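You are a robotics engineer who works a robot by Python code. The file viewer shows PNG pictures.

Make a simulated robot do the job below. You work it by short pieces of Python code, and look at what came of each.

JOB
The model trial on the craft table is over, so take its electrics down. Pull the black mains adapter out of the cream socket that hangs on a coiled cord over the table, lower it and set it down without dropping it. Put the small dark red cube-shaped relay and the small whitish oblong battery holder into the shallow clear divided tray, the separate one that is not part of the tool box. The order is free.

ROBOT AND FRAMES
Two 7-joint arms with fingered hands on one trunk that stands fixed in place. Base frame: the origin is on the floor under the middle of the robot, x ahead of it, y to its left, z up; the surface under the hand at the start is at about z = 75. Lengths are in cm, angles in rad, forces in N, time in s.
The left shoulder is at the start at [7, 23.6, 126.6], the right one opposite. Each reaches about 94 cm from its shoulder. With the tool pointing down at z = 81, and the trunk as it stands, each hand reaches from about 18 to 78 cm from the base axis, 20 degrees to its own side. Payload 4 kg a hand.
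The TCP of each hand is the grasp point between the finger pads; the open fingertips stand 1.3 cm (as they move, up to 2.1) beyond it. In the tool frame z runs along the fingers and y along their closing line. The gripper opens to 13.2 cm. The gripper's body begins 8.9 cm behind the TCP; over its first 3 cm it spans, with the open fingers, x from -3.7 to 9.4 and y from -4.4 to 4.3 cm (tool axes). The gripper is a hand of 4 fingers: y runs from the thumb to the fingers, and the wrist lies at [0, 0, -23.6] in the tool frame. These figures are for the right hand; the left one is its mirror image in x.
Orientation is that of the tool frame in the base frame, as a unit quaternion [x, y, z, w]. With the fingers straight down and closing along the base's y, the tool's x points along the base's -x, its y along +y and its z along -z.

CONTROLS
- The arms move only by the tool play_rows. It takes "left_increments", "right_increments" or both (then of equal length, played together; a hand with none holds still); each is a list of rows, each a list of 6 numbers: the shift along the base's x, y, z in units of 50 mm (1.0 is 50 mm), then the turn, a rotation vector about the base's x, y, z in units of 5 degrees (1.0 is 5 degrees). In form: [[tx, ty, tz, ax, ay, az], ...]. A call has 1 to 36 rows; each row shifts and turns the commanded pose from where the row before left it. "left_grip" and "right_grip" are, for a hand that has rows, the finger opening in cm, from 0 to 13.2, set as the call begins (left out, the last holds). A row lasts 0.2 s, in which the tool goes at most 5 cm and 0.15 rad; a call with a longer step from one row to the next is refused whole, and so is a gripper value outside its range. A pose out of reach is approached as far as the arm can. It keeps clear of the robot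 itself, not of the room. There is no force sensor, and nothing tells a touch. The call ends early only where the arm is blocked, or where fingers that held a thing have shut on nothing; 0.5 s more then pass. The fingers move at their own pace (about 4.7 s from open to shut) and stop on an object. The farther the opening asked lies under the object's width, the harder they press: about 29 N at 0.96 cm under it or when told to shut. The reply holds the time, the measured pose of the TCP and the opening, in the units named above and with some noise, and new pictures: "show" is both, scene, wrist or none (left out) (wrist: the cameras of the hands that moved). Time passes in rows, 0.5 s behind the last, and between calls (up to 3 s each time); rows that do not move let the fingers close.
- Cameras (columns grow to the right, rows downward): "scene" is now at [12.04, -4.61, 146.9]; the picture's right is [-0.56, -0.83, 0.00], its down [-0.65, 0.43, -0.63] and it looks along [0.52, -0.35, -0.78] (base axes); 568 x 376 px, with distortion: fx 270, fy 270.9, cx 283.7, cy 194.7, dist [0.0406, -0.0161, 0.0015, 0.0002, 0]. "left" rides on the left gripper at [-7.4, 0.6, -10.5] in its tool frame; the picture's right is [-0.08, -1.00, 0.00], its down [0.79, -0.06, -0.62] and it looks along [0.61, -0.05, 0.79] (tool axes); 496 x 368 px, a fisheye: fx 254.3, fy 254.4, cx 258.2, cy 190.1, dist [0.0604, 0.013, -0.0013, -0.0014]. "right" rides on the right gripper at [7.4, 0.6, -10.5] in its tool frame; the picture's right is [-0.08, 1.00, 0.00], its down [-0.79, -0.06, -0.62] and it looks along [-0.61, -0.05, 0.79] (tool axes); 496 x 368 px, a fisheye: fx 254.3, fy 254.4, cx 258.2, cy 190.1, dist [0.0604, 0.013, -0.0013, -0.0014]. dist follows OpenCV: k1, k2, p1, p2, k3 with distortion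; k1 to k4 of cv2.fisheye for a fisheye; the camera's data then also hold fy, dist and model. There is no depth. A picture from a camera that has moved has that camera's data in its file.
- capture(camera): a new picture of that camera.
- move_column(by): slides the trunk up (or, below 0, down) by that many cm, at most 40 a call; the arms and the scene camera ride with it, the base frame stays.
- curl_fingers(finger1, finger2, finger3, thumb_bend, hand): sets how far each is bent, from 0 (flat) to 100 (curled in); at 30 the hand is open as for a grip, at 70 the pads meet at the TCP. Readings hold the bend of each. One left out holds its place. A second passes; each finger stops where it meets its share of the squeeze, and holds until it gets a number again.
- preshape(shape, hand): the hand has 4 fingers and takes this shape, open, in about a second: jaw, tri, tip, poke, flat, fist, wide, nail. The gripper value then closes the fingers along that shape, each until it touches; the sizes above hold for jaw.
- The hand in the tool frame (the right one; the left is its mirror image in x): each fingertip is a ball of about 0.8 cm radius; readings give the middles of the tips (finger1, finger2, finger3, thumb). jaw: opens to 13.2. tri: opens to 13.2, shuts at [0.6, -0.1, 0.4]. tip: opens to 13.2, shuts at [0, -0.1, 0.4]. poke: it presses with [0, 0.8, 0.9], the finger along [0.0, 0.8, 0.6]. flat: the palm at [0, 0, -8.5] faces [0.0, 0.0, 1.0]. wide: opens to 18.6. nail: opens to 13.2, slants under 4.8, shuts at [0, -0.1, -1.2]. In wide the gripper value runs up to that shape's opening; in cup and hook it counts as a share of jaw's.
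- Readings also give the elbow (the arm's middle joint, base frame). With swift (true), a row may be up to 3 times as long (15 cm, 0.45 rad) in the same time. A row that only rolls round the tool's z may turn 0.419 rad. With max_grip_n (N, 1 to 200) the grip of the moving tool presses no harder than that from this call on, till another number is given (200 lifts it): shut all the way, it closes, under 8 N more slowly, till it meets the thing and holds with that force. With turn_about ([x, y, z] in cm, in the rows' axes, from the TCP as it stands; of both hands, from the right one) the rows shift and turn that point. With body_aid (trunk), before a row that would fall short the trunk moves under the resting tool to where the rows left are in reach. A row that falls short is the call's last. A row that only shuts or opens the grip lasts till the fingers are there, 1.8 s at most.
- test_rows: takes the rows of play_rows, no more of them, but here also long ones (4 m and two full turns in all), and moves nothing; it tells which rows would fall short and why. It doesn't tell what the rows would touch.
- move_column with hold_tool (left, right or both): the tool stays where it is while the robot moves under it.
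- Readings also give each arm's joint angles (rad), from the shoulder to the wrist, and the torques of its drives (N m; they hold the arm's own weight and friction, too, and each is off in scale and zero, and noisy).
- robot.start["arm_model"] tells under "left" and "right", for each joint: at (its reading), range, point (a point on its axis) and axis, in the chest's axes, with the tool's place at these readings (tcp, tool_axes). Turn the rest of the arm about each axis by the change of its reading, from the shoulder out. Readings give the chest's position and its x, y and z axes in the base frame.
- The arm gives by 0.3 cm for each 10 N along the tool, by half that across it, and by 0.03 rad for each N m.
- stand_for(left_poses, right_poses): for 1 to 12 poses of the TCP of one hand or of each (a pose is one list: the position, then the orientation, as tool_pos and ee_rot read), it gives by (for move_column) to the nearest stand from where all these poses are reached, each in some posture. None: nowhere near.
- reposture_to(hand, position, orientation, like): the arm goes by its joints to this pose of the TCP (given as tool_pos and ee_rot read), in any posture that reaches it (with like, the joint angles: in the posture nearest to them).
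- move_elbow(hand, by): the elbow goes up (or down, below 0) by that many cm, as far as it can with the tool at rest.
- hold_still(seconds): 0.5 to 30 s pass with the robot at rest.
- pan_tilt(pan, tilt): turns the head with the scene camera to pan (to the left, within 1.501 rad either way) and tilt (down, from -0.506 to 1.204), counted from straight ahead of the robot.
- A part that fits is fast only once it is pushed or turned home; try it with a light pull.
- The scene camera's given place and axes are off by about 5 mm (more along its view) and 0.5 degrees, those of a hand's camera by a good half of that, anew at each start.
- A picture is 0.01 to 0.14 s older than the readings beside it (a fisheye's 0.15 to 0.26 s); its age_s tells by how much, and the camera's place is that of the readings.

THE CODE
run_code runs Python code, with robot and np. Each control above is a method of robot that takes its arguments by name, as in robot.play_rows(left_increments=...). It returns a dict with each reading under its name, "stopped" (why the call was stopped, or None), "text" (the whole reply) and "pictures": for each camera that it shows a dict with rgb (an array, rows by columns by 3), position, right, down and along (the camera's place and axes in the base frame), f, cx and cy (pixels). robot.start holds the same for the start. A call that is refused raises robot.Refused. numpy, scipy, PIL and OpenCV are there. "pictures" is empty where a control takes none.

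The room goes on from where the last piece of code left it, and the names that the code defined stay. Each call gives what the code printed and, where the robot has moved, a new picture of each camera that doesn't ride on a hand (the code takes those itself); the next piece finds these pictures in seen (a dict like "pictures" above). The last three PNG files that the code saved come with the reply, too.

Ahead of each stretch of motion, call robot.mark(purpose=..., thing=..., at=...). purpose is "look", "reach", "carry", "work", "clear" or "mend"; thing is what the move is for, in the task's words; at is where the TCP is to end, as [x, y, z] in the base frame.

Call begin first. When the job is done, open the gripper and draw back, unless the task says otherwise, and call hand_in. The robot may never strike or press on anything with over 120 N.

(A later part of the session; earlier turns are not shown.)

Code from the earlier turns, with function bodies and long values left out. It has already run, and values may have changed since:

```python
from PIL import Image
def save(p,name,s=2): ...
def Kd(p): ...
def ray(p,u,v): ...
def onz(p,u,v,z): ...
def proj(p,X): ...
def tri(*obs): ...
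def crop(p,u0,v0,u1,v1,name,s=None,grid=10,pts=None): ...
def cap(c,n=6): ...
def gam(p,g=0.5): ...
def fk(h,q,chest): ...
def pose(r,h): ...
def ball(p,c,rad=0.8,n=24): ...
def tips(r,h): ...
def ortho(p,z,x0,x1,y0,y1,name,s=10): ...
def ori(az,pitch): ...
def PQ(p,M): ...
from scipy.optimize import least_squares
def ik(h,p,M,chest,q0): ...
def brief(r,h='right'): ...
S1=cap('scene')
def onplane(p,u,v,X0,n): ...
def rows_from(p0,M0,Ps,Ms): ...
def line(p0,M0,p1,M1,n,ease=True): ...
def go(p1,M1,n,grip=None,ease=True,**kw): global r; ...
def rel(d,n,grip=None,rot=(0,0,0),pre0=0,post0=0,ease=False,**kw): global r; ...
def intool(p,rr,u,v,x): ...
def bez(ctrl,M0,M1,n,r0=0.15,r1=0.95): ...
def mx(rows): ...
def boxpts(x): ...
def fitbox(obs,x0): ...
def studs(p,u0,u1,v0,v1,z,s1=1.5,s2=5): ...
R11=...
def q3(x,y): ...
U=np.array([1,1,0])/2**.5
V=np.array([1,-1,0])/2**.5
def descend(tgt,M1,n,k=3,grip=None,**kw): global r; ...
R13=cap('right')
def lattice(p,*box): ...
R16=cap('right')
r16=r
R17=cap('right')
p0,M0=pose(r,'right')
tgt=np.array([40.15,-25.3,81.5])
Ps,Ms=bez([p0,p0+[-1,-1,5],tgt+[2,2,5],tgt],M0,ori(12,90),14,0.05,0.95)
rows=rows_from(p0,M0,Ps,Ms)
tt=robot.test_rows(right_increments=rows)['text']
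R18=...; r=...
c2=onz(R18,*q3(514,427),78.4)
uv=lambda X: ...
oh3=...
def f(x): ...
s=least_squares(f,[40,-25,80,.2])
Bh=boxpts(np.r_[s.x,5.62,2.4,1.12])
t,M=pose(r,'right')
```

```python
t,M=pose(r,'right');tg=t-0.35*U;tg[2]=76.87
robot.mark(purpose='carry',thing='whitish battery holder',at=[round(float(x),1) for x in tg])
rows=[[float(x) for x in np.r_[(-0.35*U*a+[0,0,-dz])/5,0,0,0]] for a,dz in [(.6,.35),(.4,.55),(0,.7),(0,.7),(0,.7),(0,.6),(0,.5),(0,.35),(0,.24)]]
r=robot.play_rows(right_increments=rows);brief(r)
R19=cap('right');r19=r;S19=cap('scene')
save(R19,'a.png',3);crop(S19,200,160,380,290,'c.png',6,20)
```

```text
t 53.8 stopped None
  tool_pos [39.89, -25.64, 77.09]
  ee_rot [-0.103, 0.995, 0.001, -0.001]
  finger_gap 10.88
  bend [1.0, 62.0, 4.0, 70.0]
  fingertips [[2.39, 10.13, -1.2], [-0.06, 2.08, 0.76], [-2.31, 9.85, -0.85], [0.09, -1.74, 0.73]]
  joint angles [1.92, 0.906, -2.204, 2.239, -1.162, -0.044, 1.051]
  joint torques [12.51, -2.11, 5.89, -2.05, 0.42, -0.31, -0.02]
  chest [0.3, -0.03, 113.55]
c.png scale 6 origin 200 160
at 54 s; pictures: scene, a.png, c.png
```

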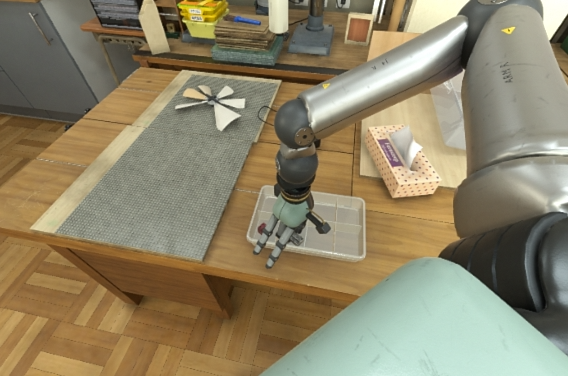

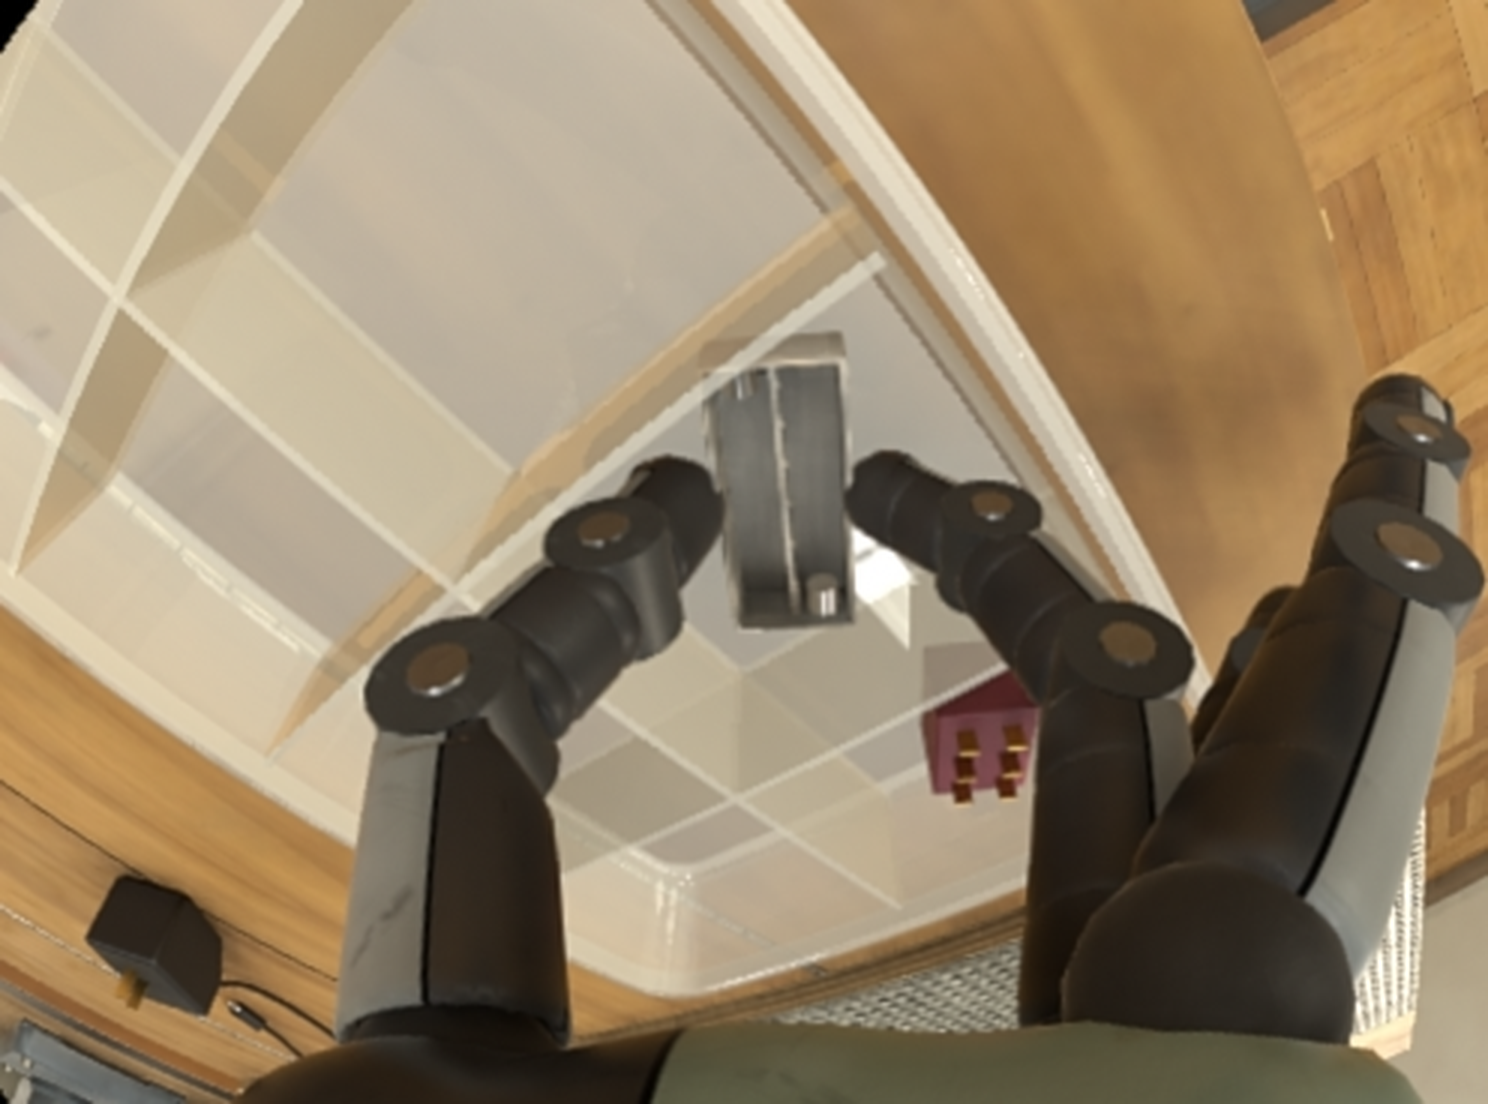

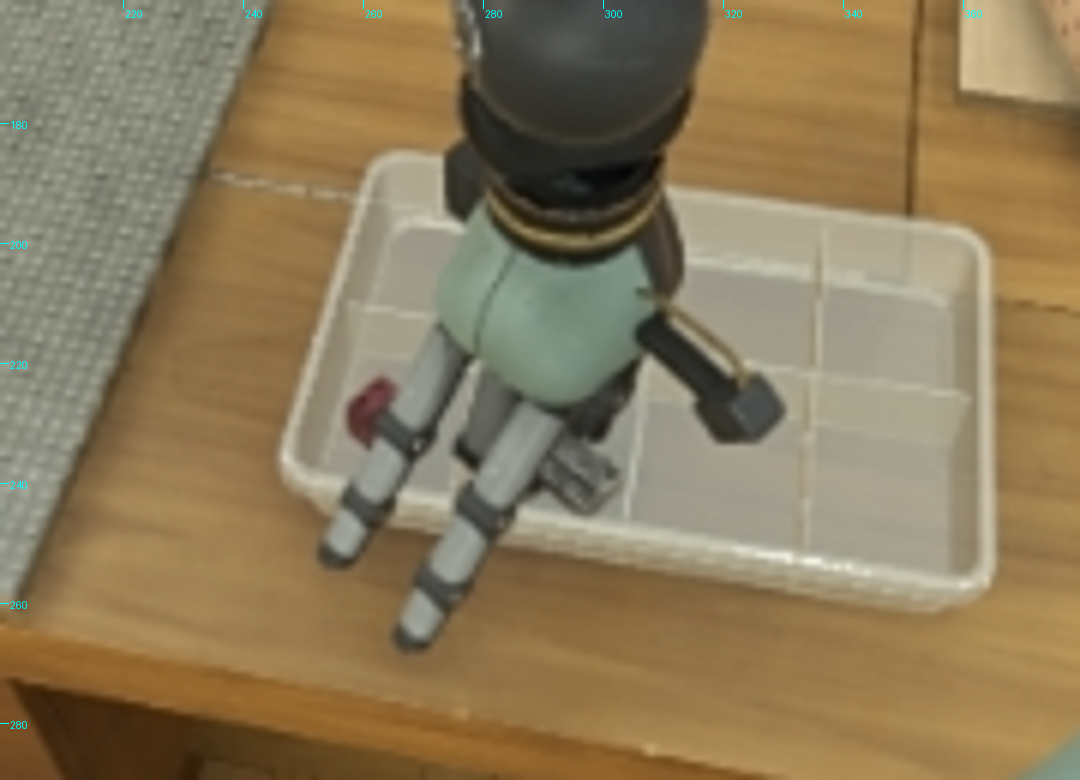

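```python
robot.mark(purpose='clear',thing='whitish battery holder',at=[40,-25.6,77.0])
r=robot.curl_fingers(finger2=60,thumb_bend=62,hand='right');brief(r)
R20=cap('right');r20=r
crop(R19,130,70,400,250,'a.png',4,10);crop(R20,130,70,400,250,'b.png',4,10)
```

```text
t 55.0 stopped None
  tool_pos [40.09, -25.4, 76.88]
  ee_rot [-0.102, 0.995, 0.001, -0.002]
  finger_gap 12.32
  bend [1.0, 64.0, 5.0, 60.0]
  fingertips [[2.39, 10.13, -1.2], [0.05, 1.68, 0.83], [-2.31, 9.85, -0.85], [-0.01, -3.27, 0.72]]
  joint angles [1.916, 0.904, -2.204, 2.238, -1.159, -0.047, 1.052]
  joint torques [14.32, -1.23, 5.77, -1.12, -0.41, -0.08, -0.02]
  chest [0.38, -0.05, 113.56]
a.png scale 4 origin 130 70
b.png scale 4 origin 130 70
at 55 s; pictures: scene, a.png, b.png
```

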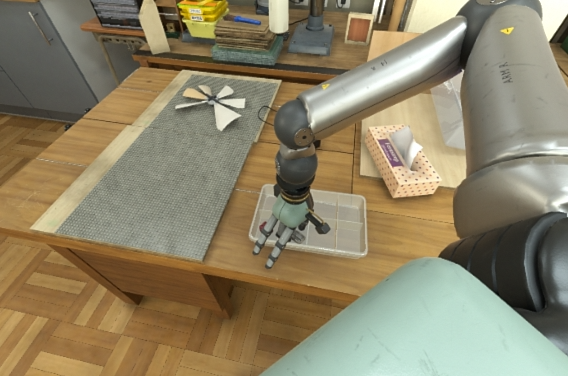

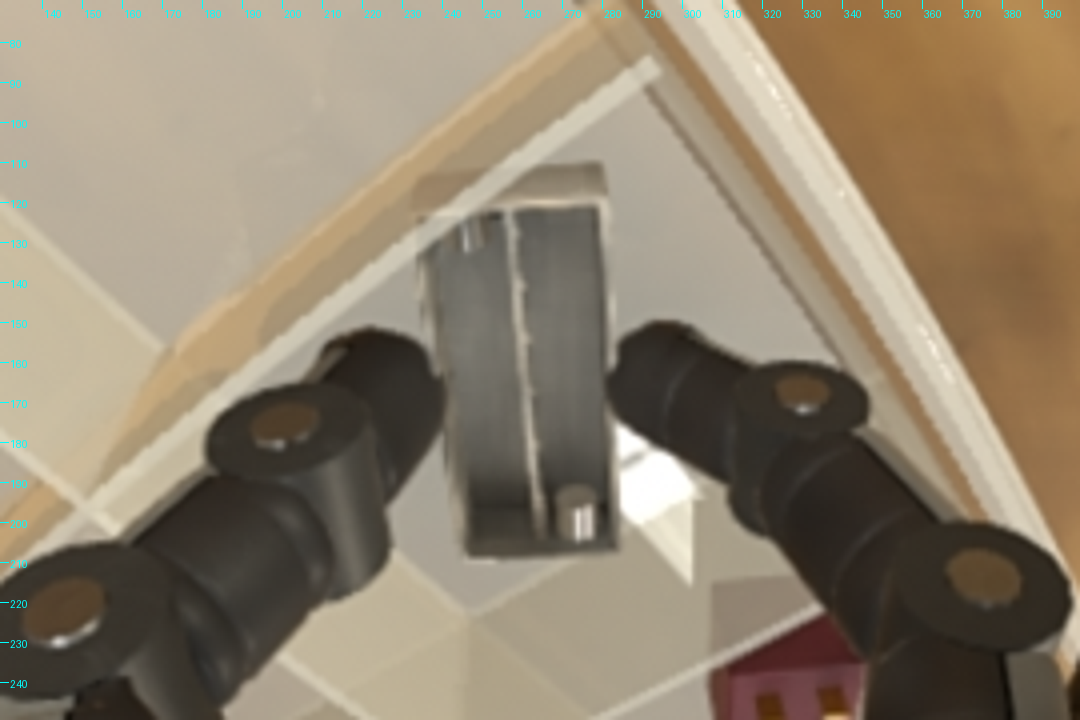

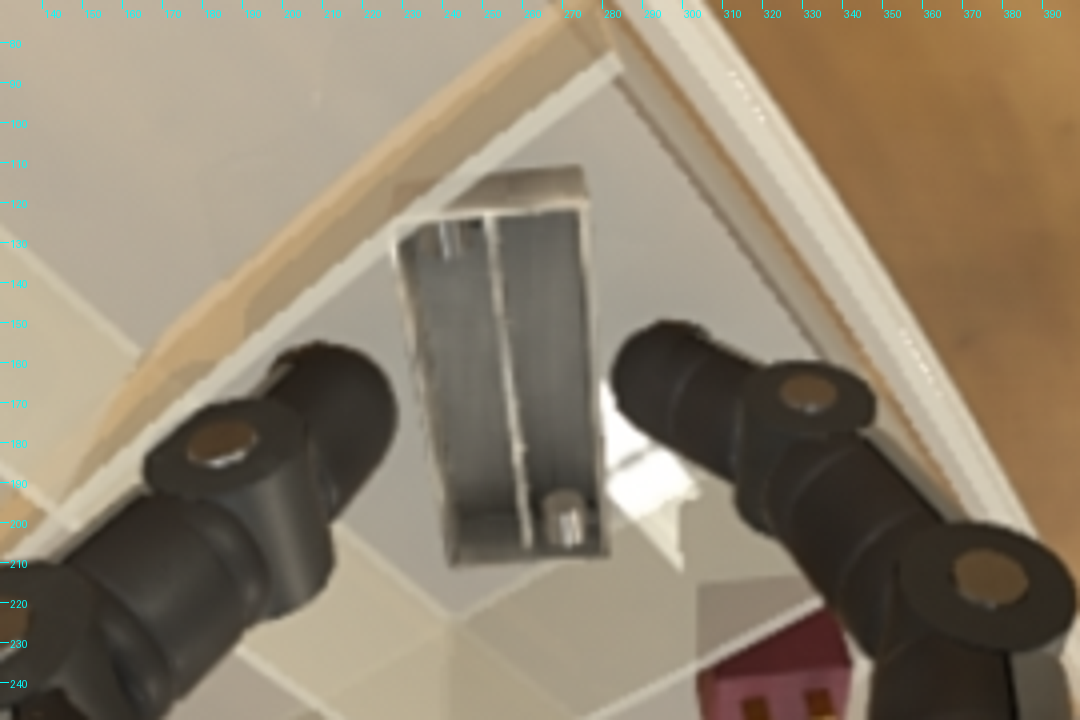

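```python
robot.mark(purpose='clear',thing='whitish battery holder',at=[40,-25.4,81.5])
rows=[[0,0,dz/5,0,0,0] for dz in (.3,.6,.9,1.2,1.4)]
r=robot.play_rows(right_increments=rows);brief(r)
R21=cap('right');save(R21,'a.png',2)
```

```text
t 56.5 stopped None
  tool_pos [40.03, -25.65, 81.2]
  ee_rot [-0.102, 0.995, 0.001, -0.003]
  finger_gap 11.36
  bend [1.0, 60.0, 5.0, 62.0]
  fingertips [[2.39, 10.13, -1.2], [-0.01, 2.45, 0.51], [-2.31, 9.85, -0.85], [-0.04, -2.3, 0.36]]
  joint angles [2.007, 0.935, -2.15, 2.281, -1.237, 0.052, 1.077]
  joint torques [13.54, -2.73, 7.03, -1.57, 0.03, 0.2, -0.15]
  chest [0.39, -0.08, 113.56]
at 56 s; pictures: scene, a.png
```

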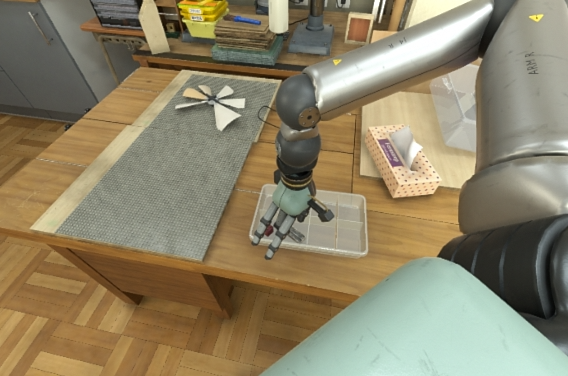

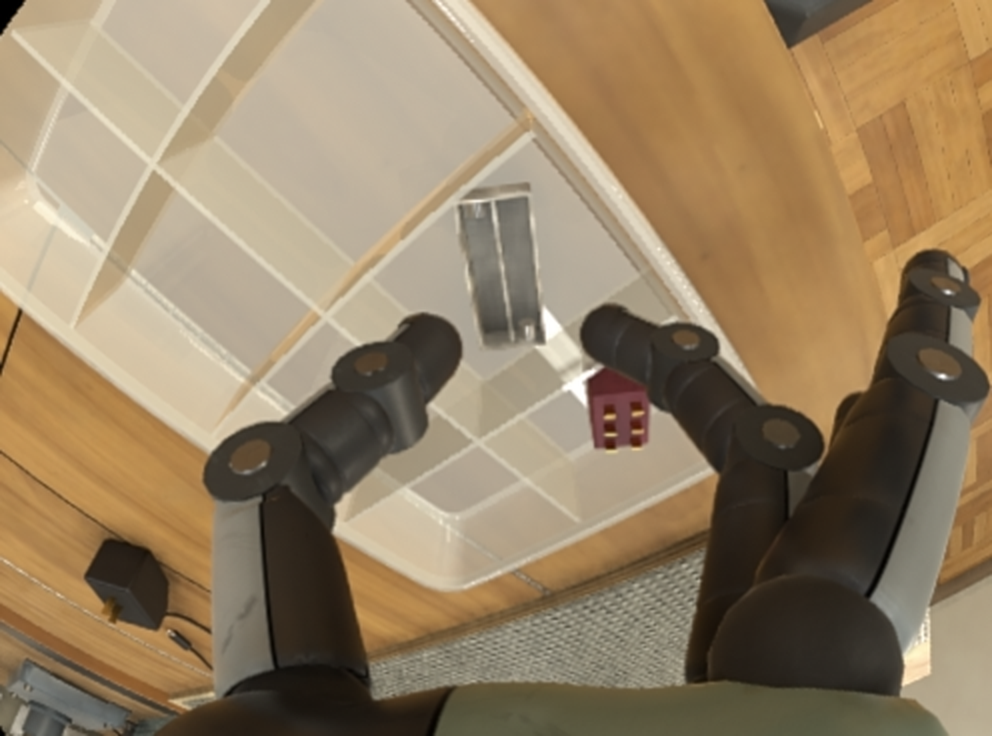

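```python
p0,M0=pose(r,'right');tgt=np.array([45,-41,101.])
robot.mark(purpose='clear',thing='clear divided tray',at=[45,-41,101])
Ps,Ms=bez([p0,p0+[0,0,10],tgt],M0,ori(5,85),15,0.1,0.95)
rows=rows_from(p0,M0,Ps,Ms)
tt=robot.test_rows(right_increments=rows)['text'];print(tt)
if 'every row' in tt:
    r=robot.play_rows(right_increments=rows,right_grip=13.2);brief(r)
    S22=cap('scene');R22=cap('right')
    save(S22,'a.png',3);save(R22,'b.png',2)
    Image.fromarray(((S22['rgb'].astype(float)+S1['rgb'])/2).astype(np.uint8)).resize((1704,1128),Image.LANCZOS).save('c.png')
```

```text
every row is in reach
right fingertips at the last pose, as now bent (base frame): [[41.7, -31.0, 101.9], [44.8, -38.5, 100.5], [46.3, -30.9, 102.1], [45.2, -43.3, 100.6]]
t 60.6 stopped None
  tool_pos [44.98, -40.91, 100.81]
  ee_rot [-0.043, 0.998, 0.0, 0.043]
  finger_gap 13.21
  bend [1.0, 30.0, 0.0, 29.0]
  fingertips [[2.39, 10.13, -1.2], [-0.03, 7.39, 0.57], [-2.33, 10.24, -1.29], [-0.05, -7.57, 0.34]]
  joint angles [2.801, 1.054, -2.546, 1.983, -1.468, 0.469, 0.607]
  joint torques [11.71, -10.4, 7.8, -4.79, 0.08, -0.1, -0.03]
  chest [0.32, -0.11, 113.57]
at 61 s; pictures: scene, a.png, b.png, c.png
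```

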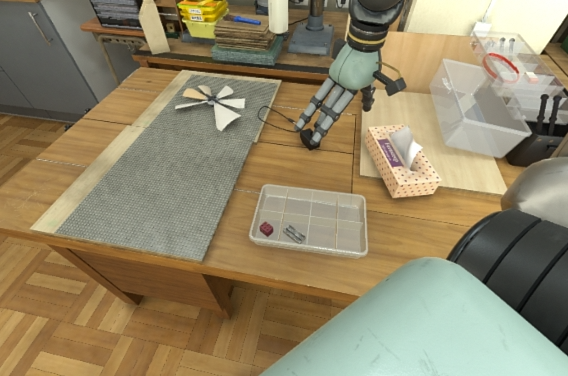

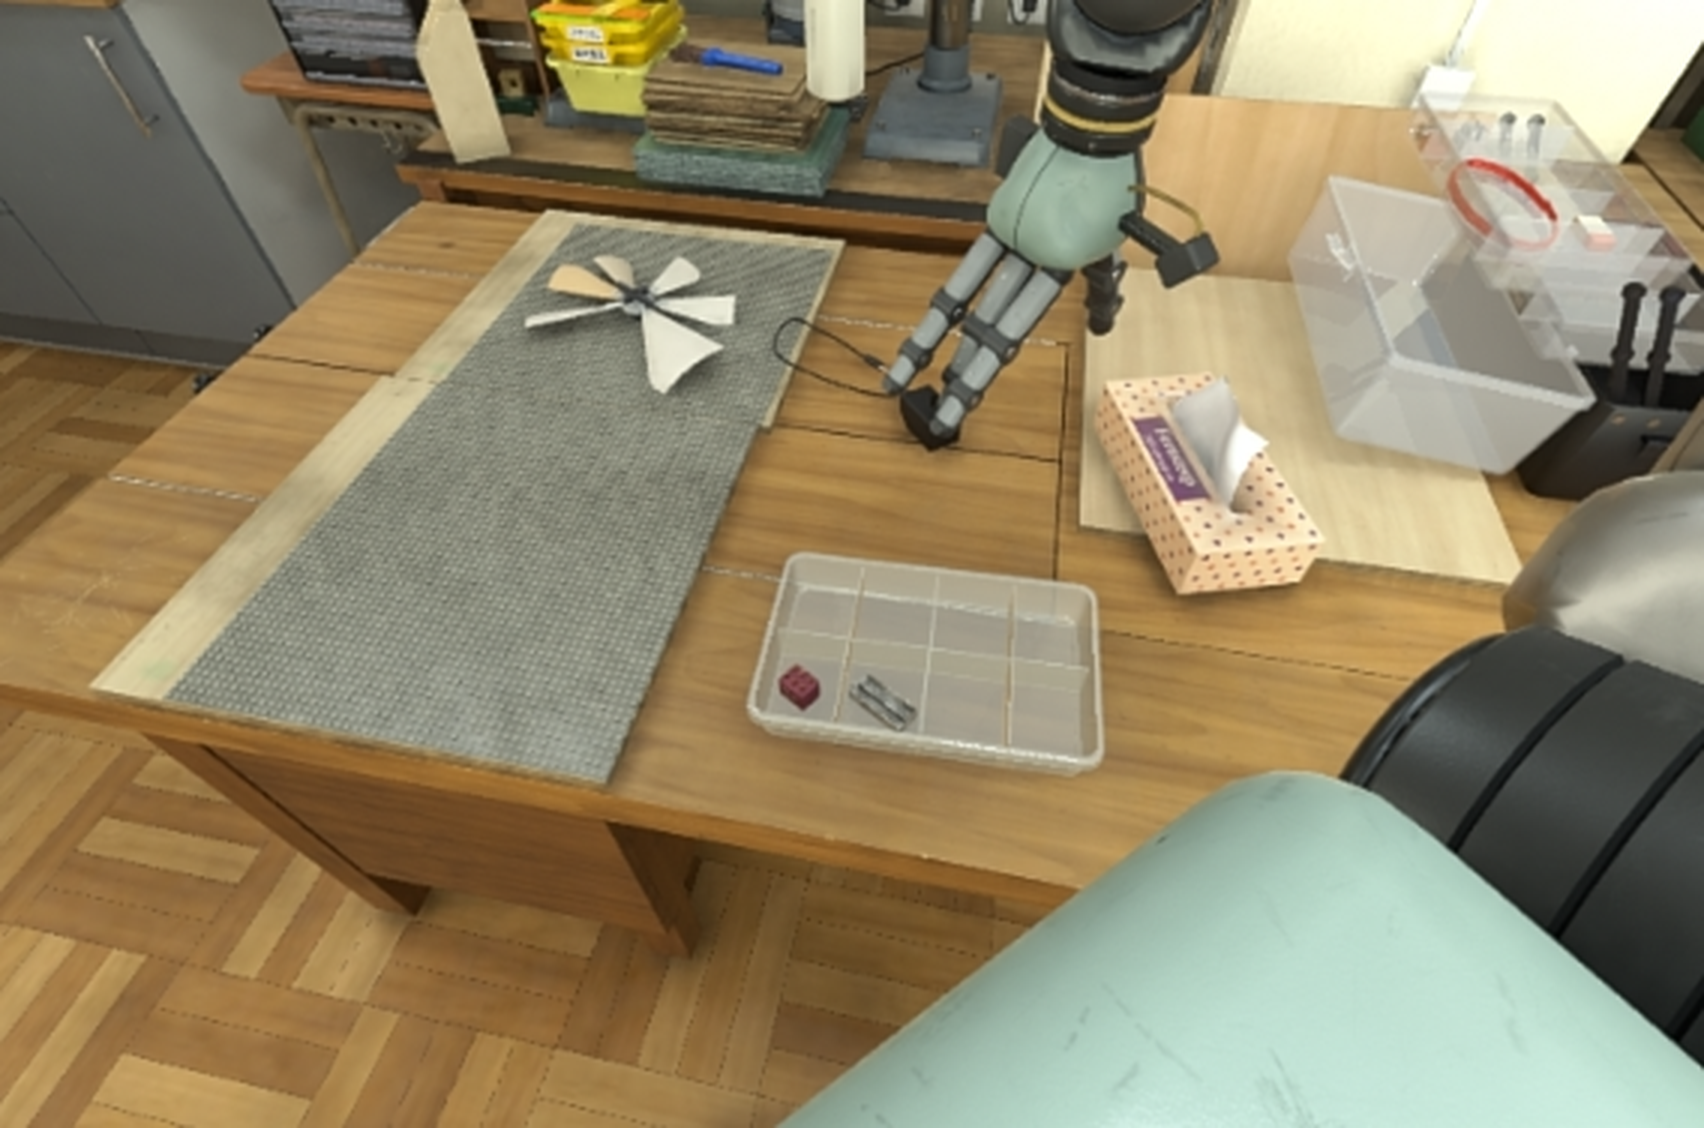

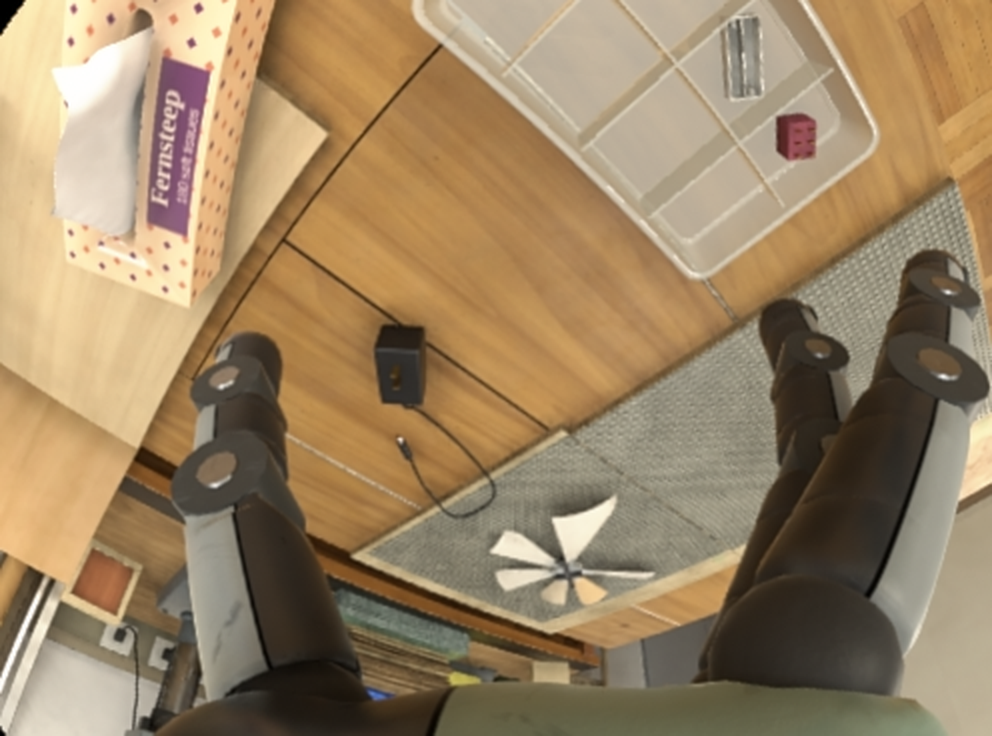

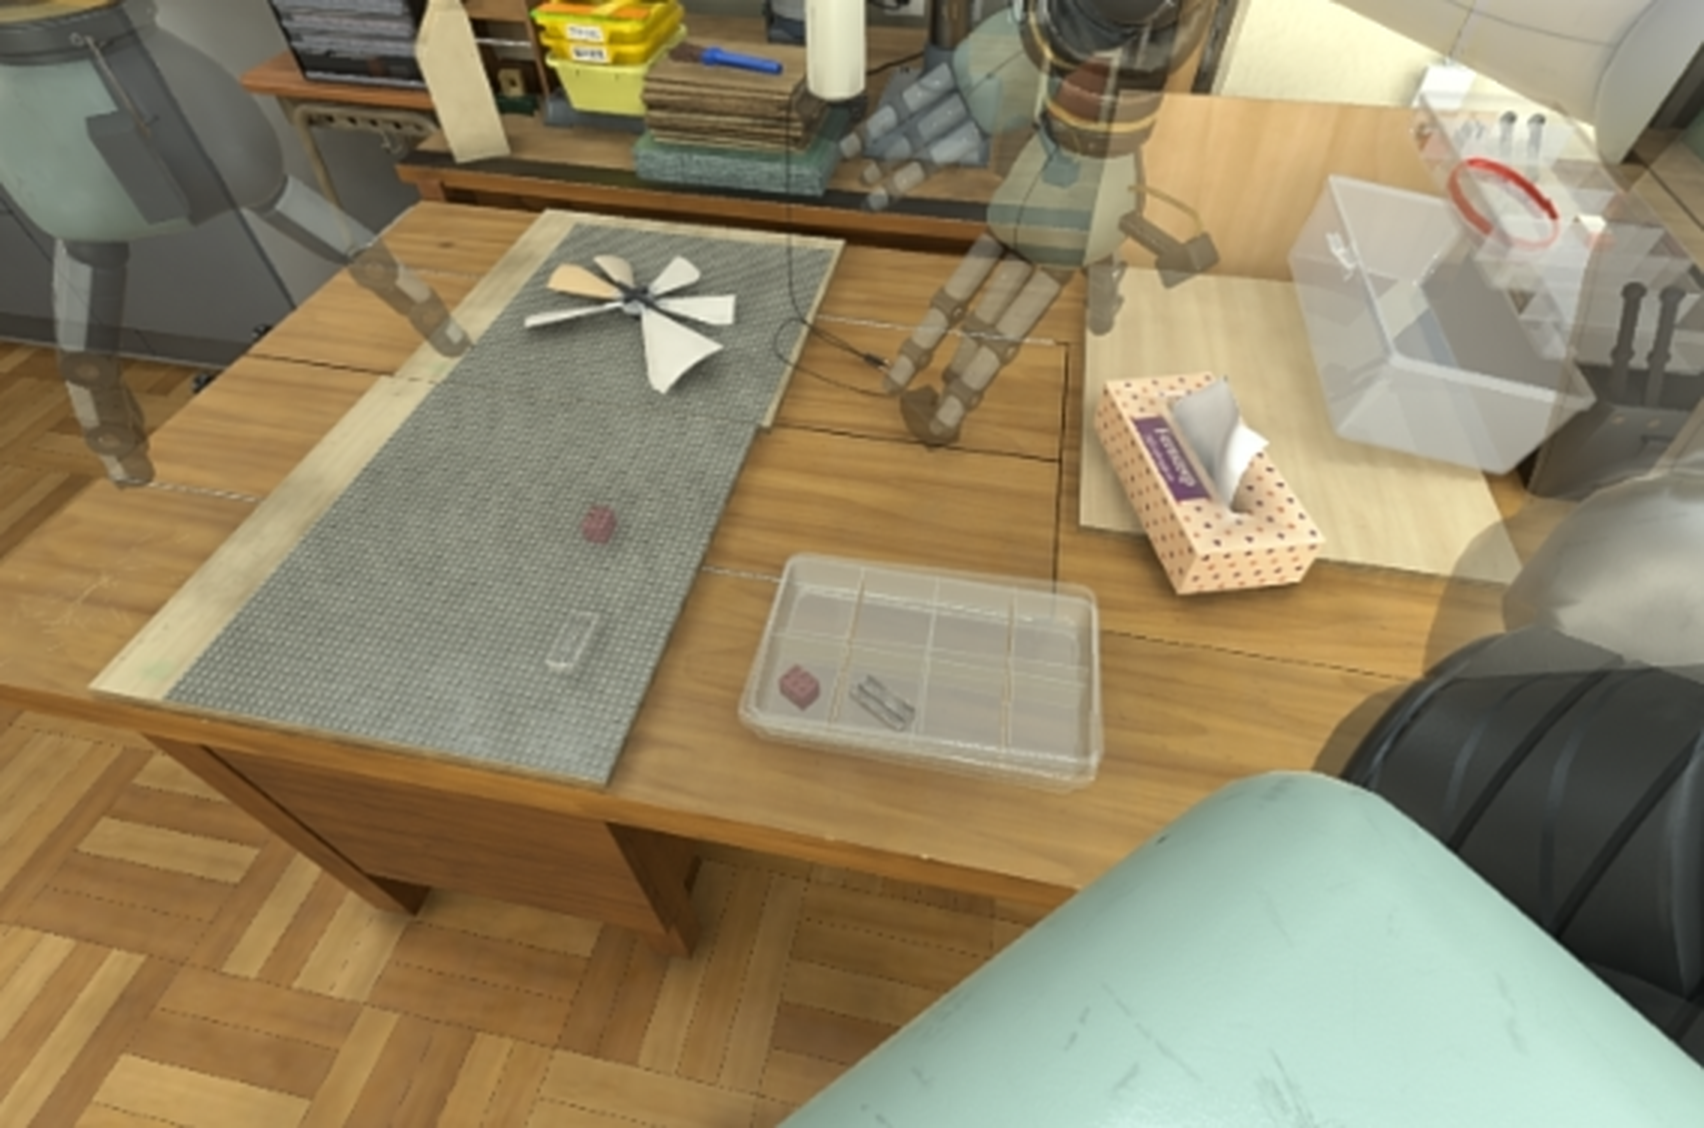

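Request:
hand_in()

```text
Handed in.
```

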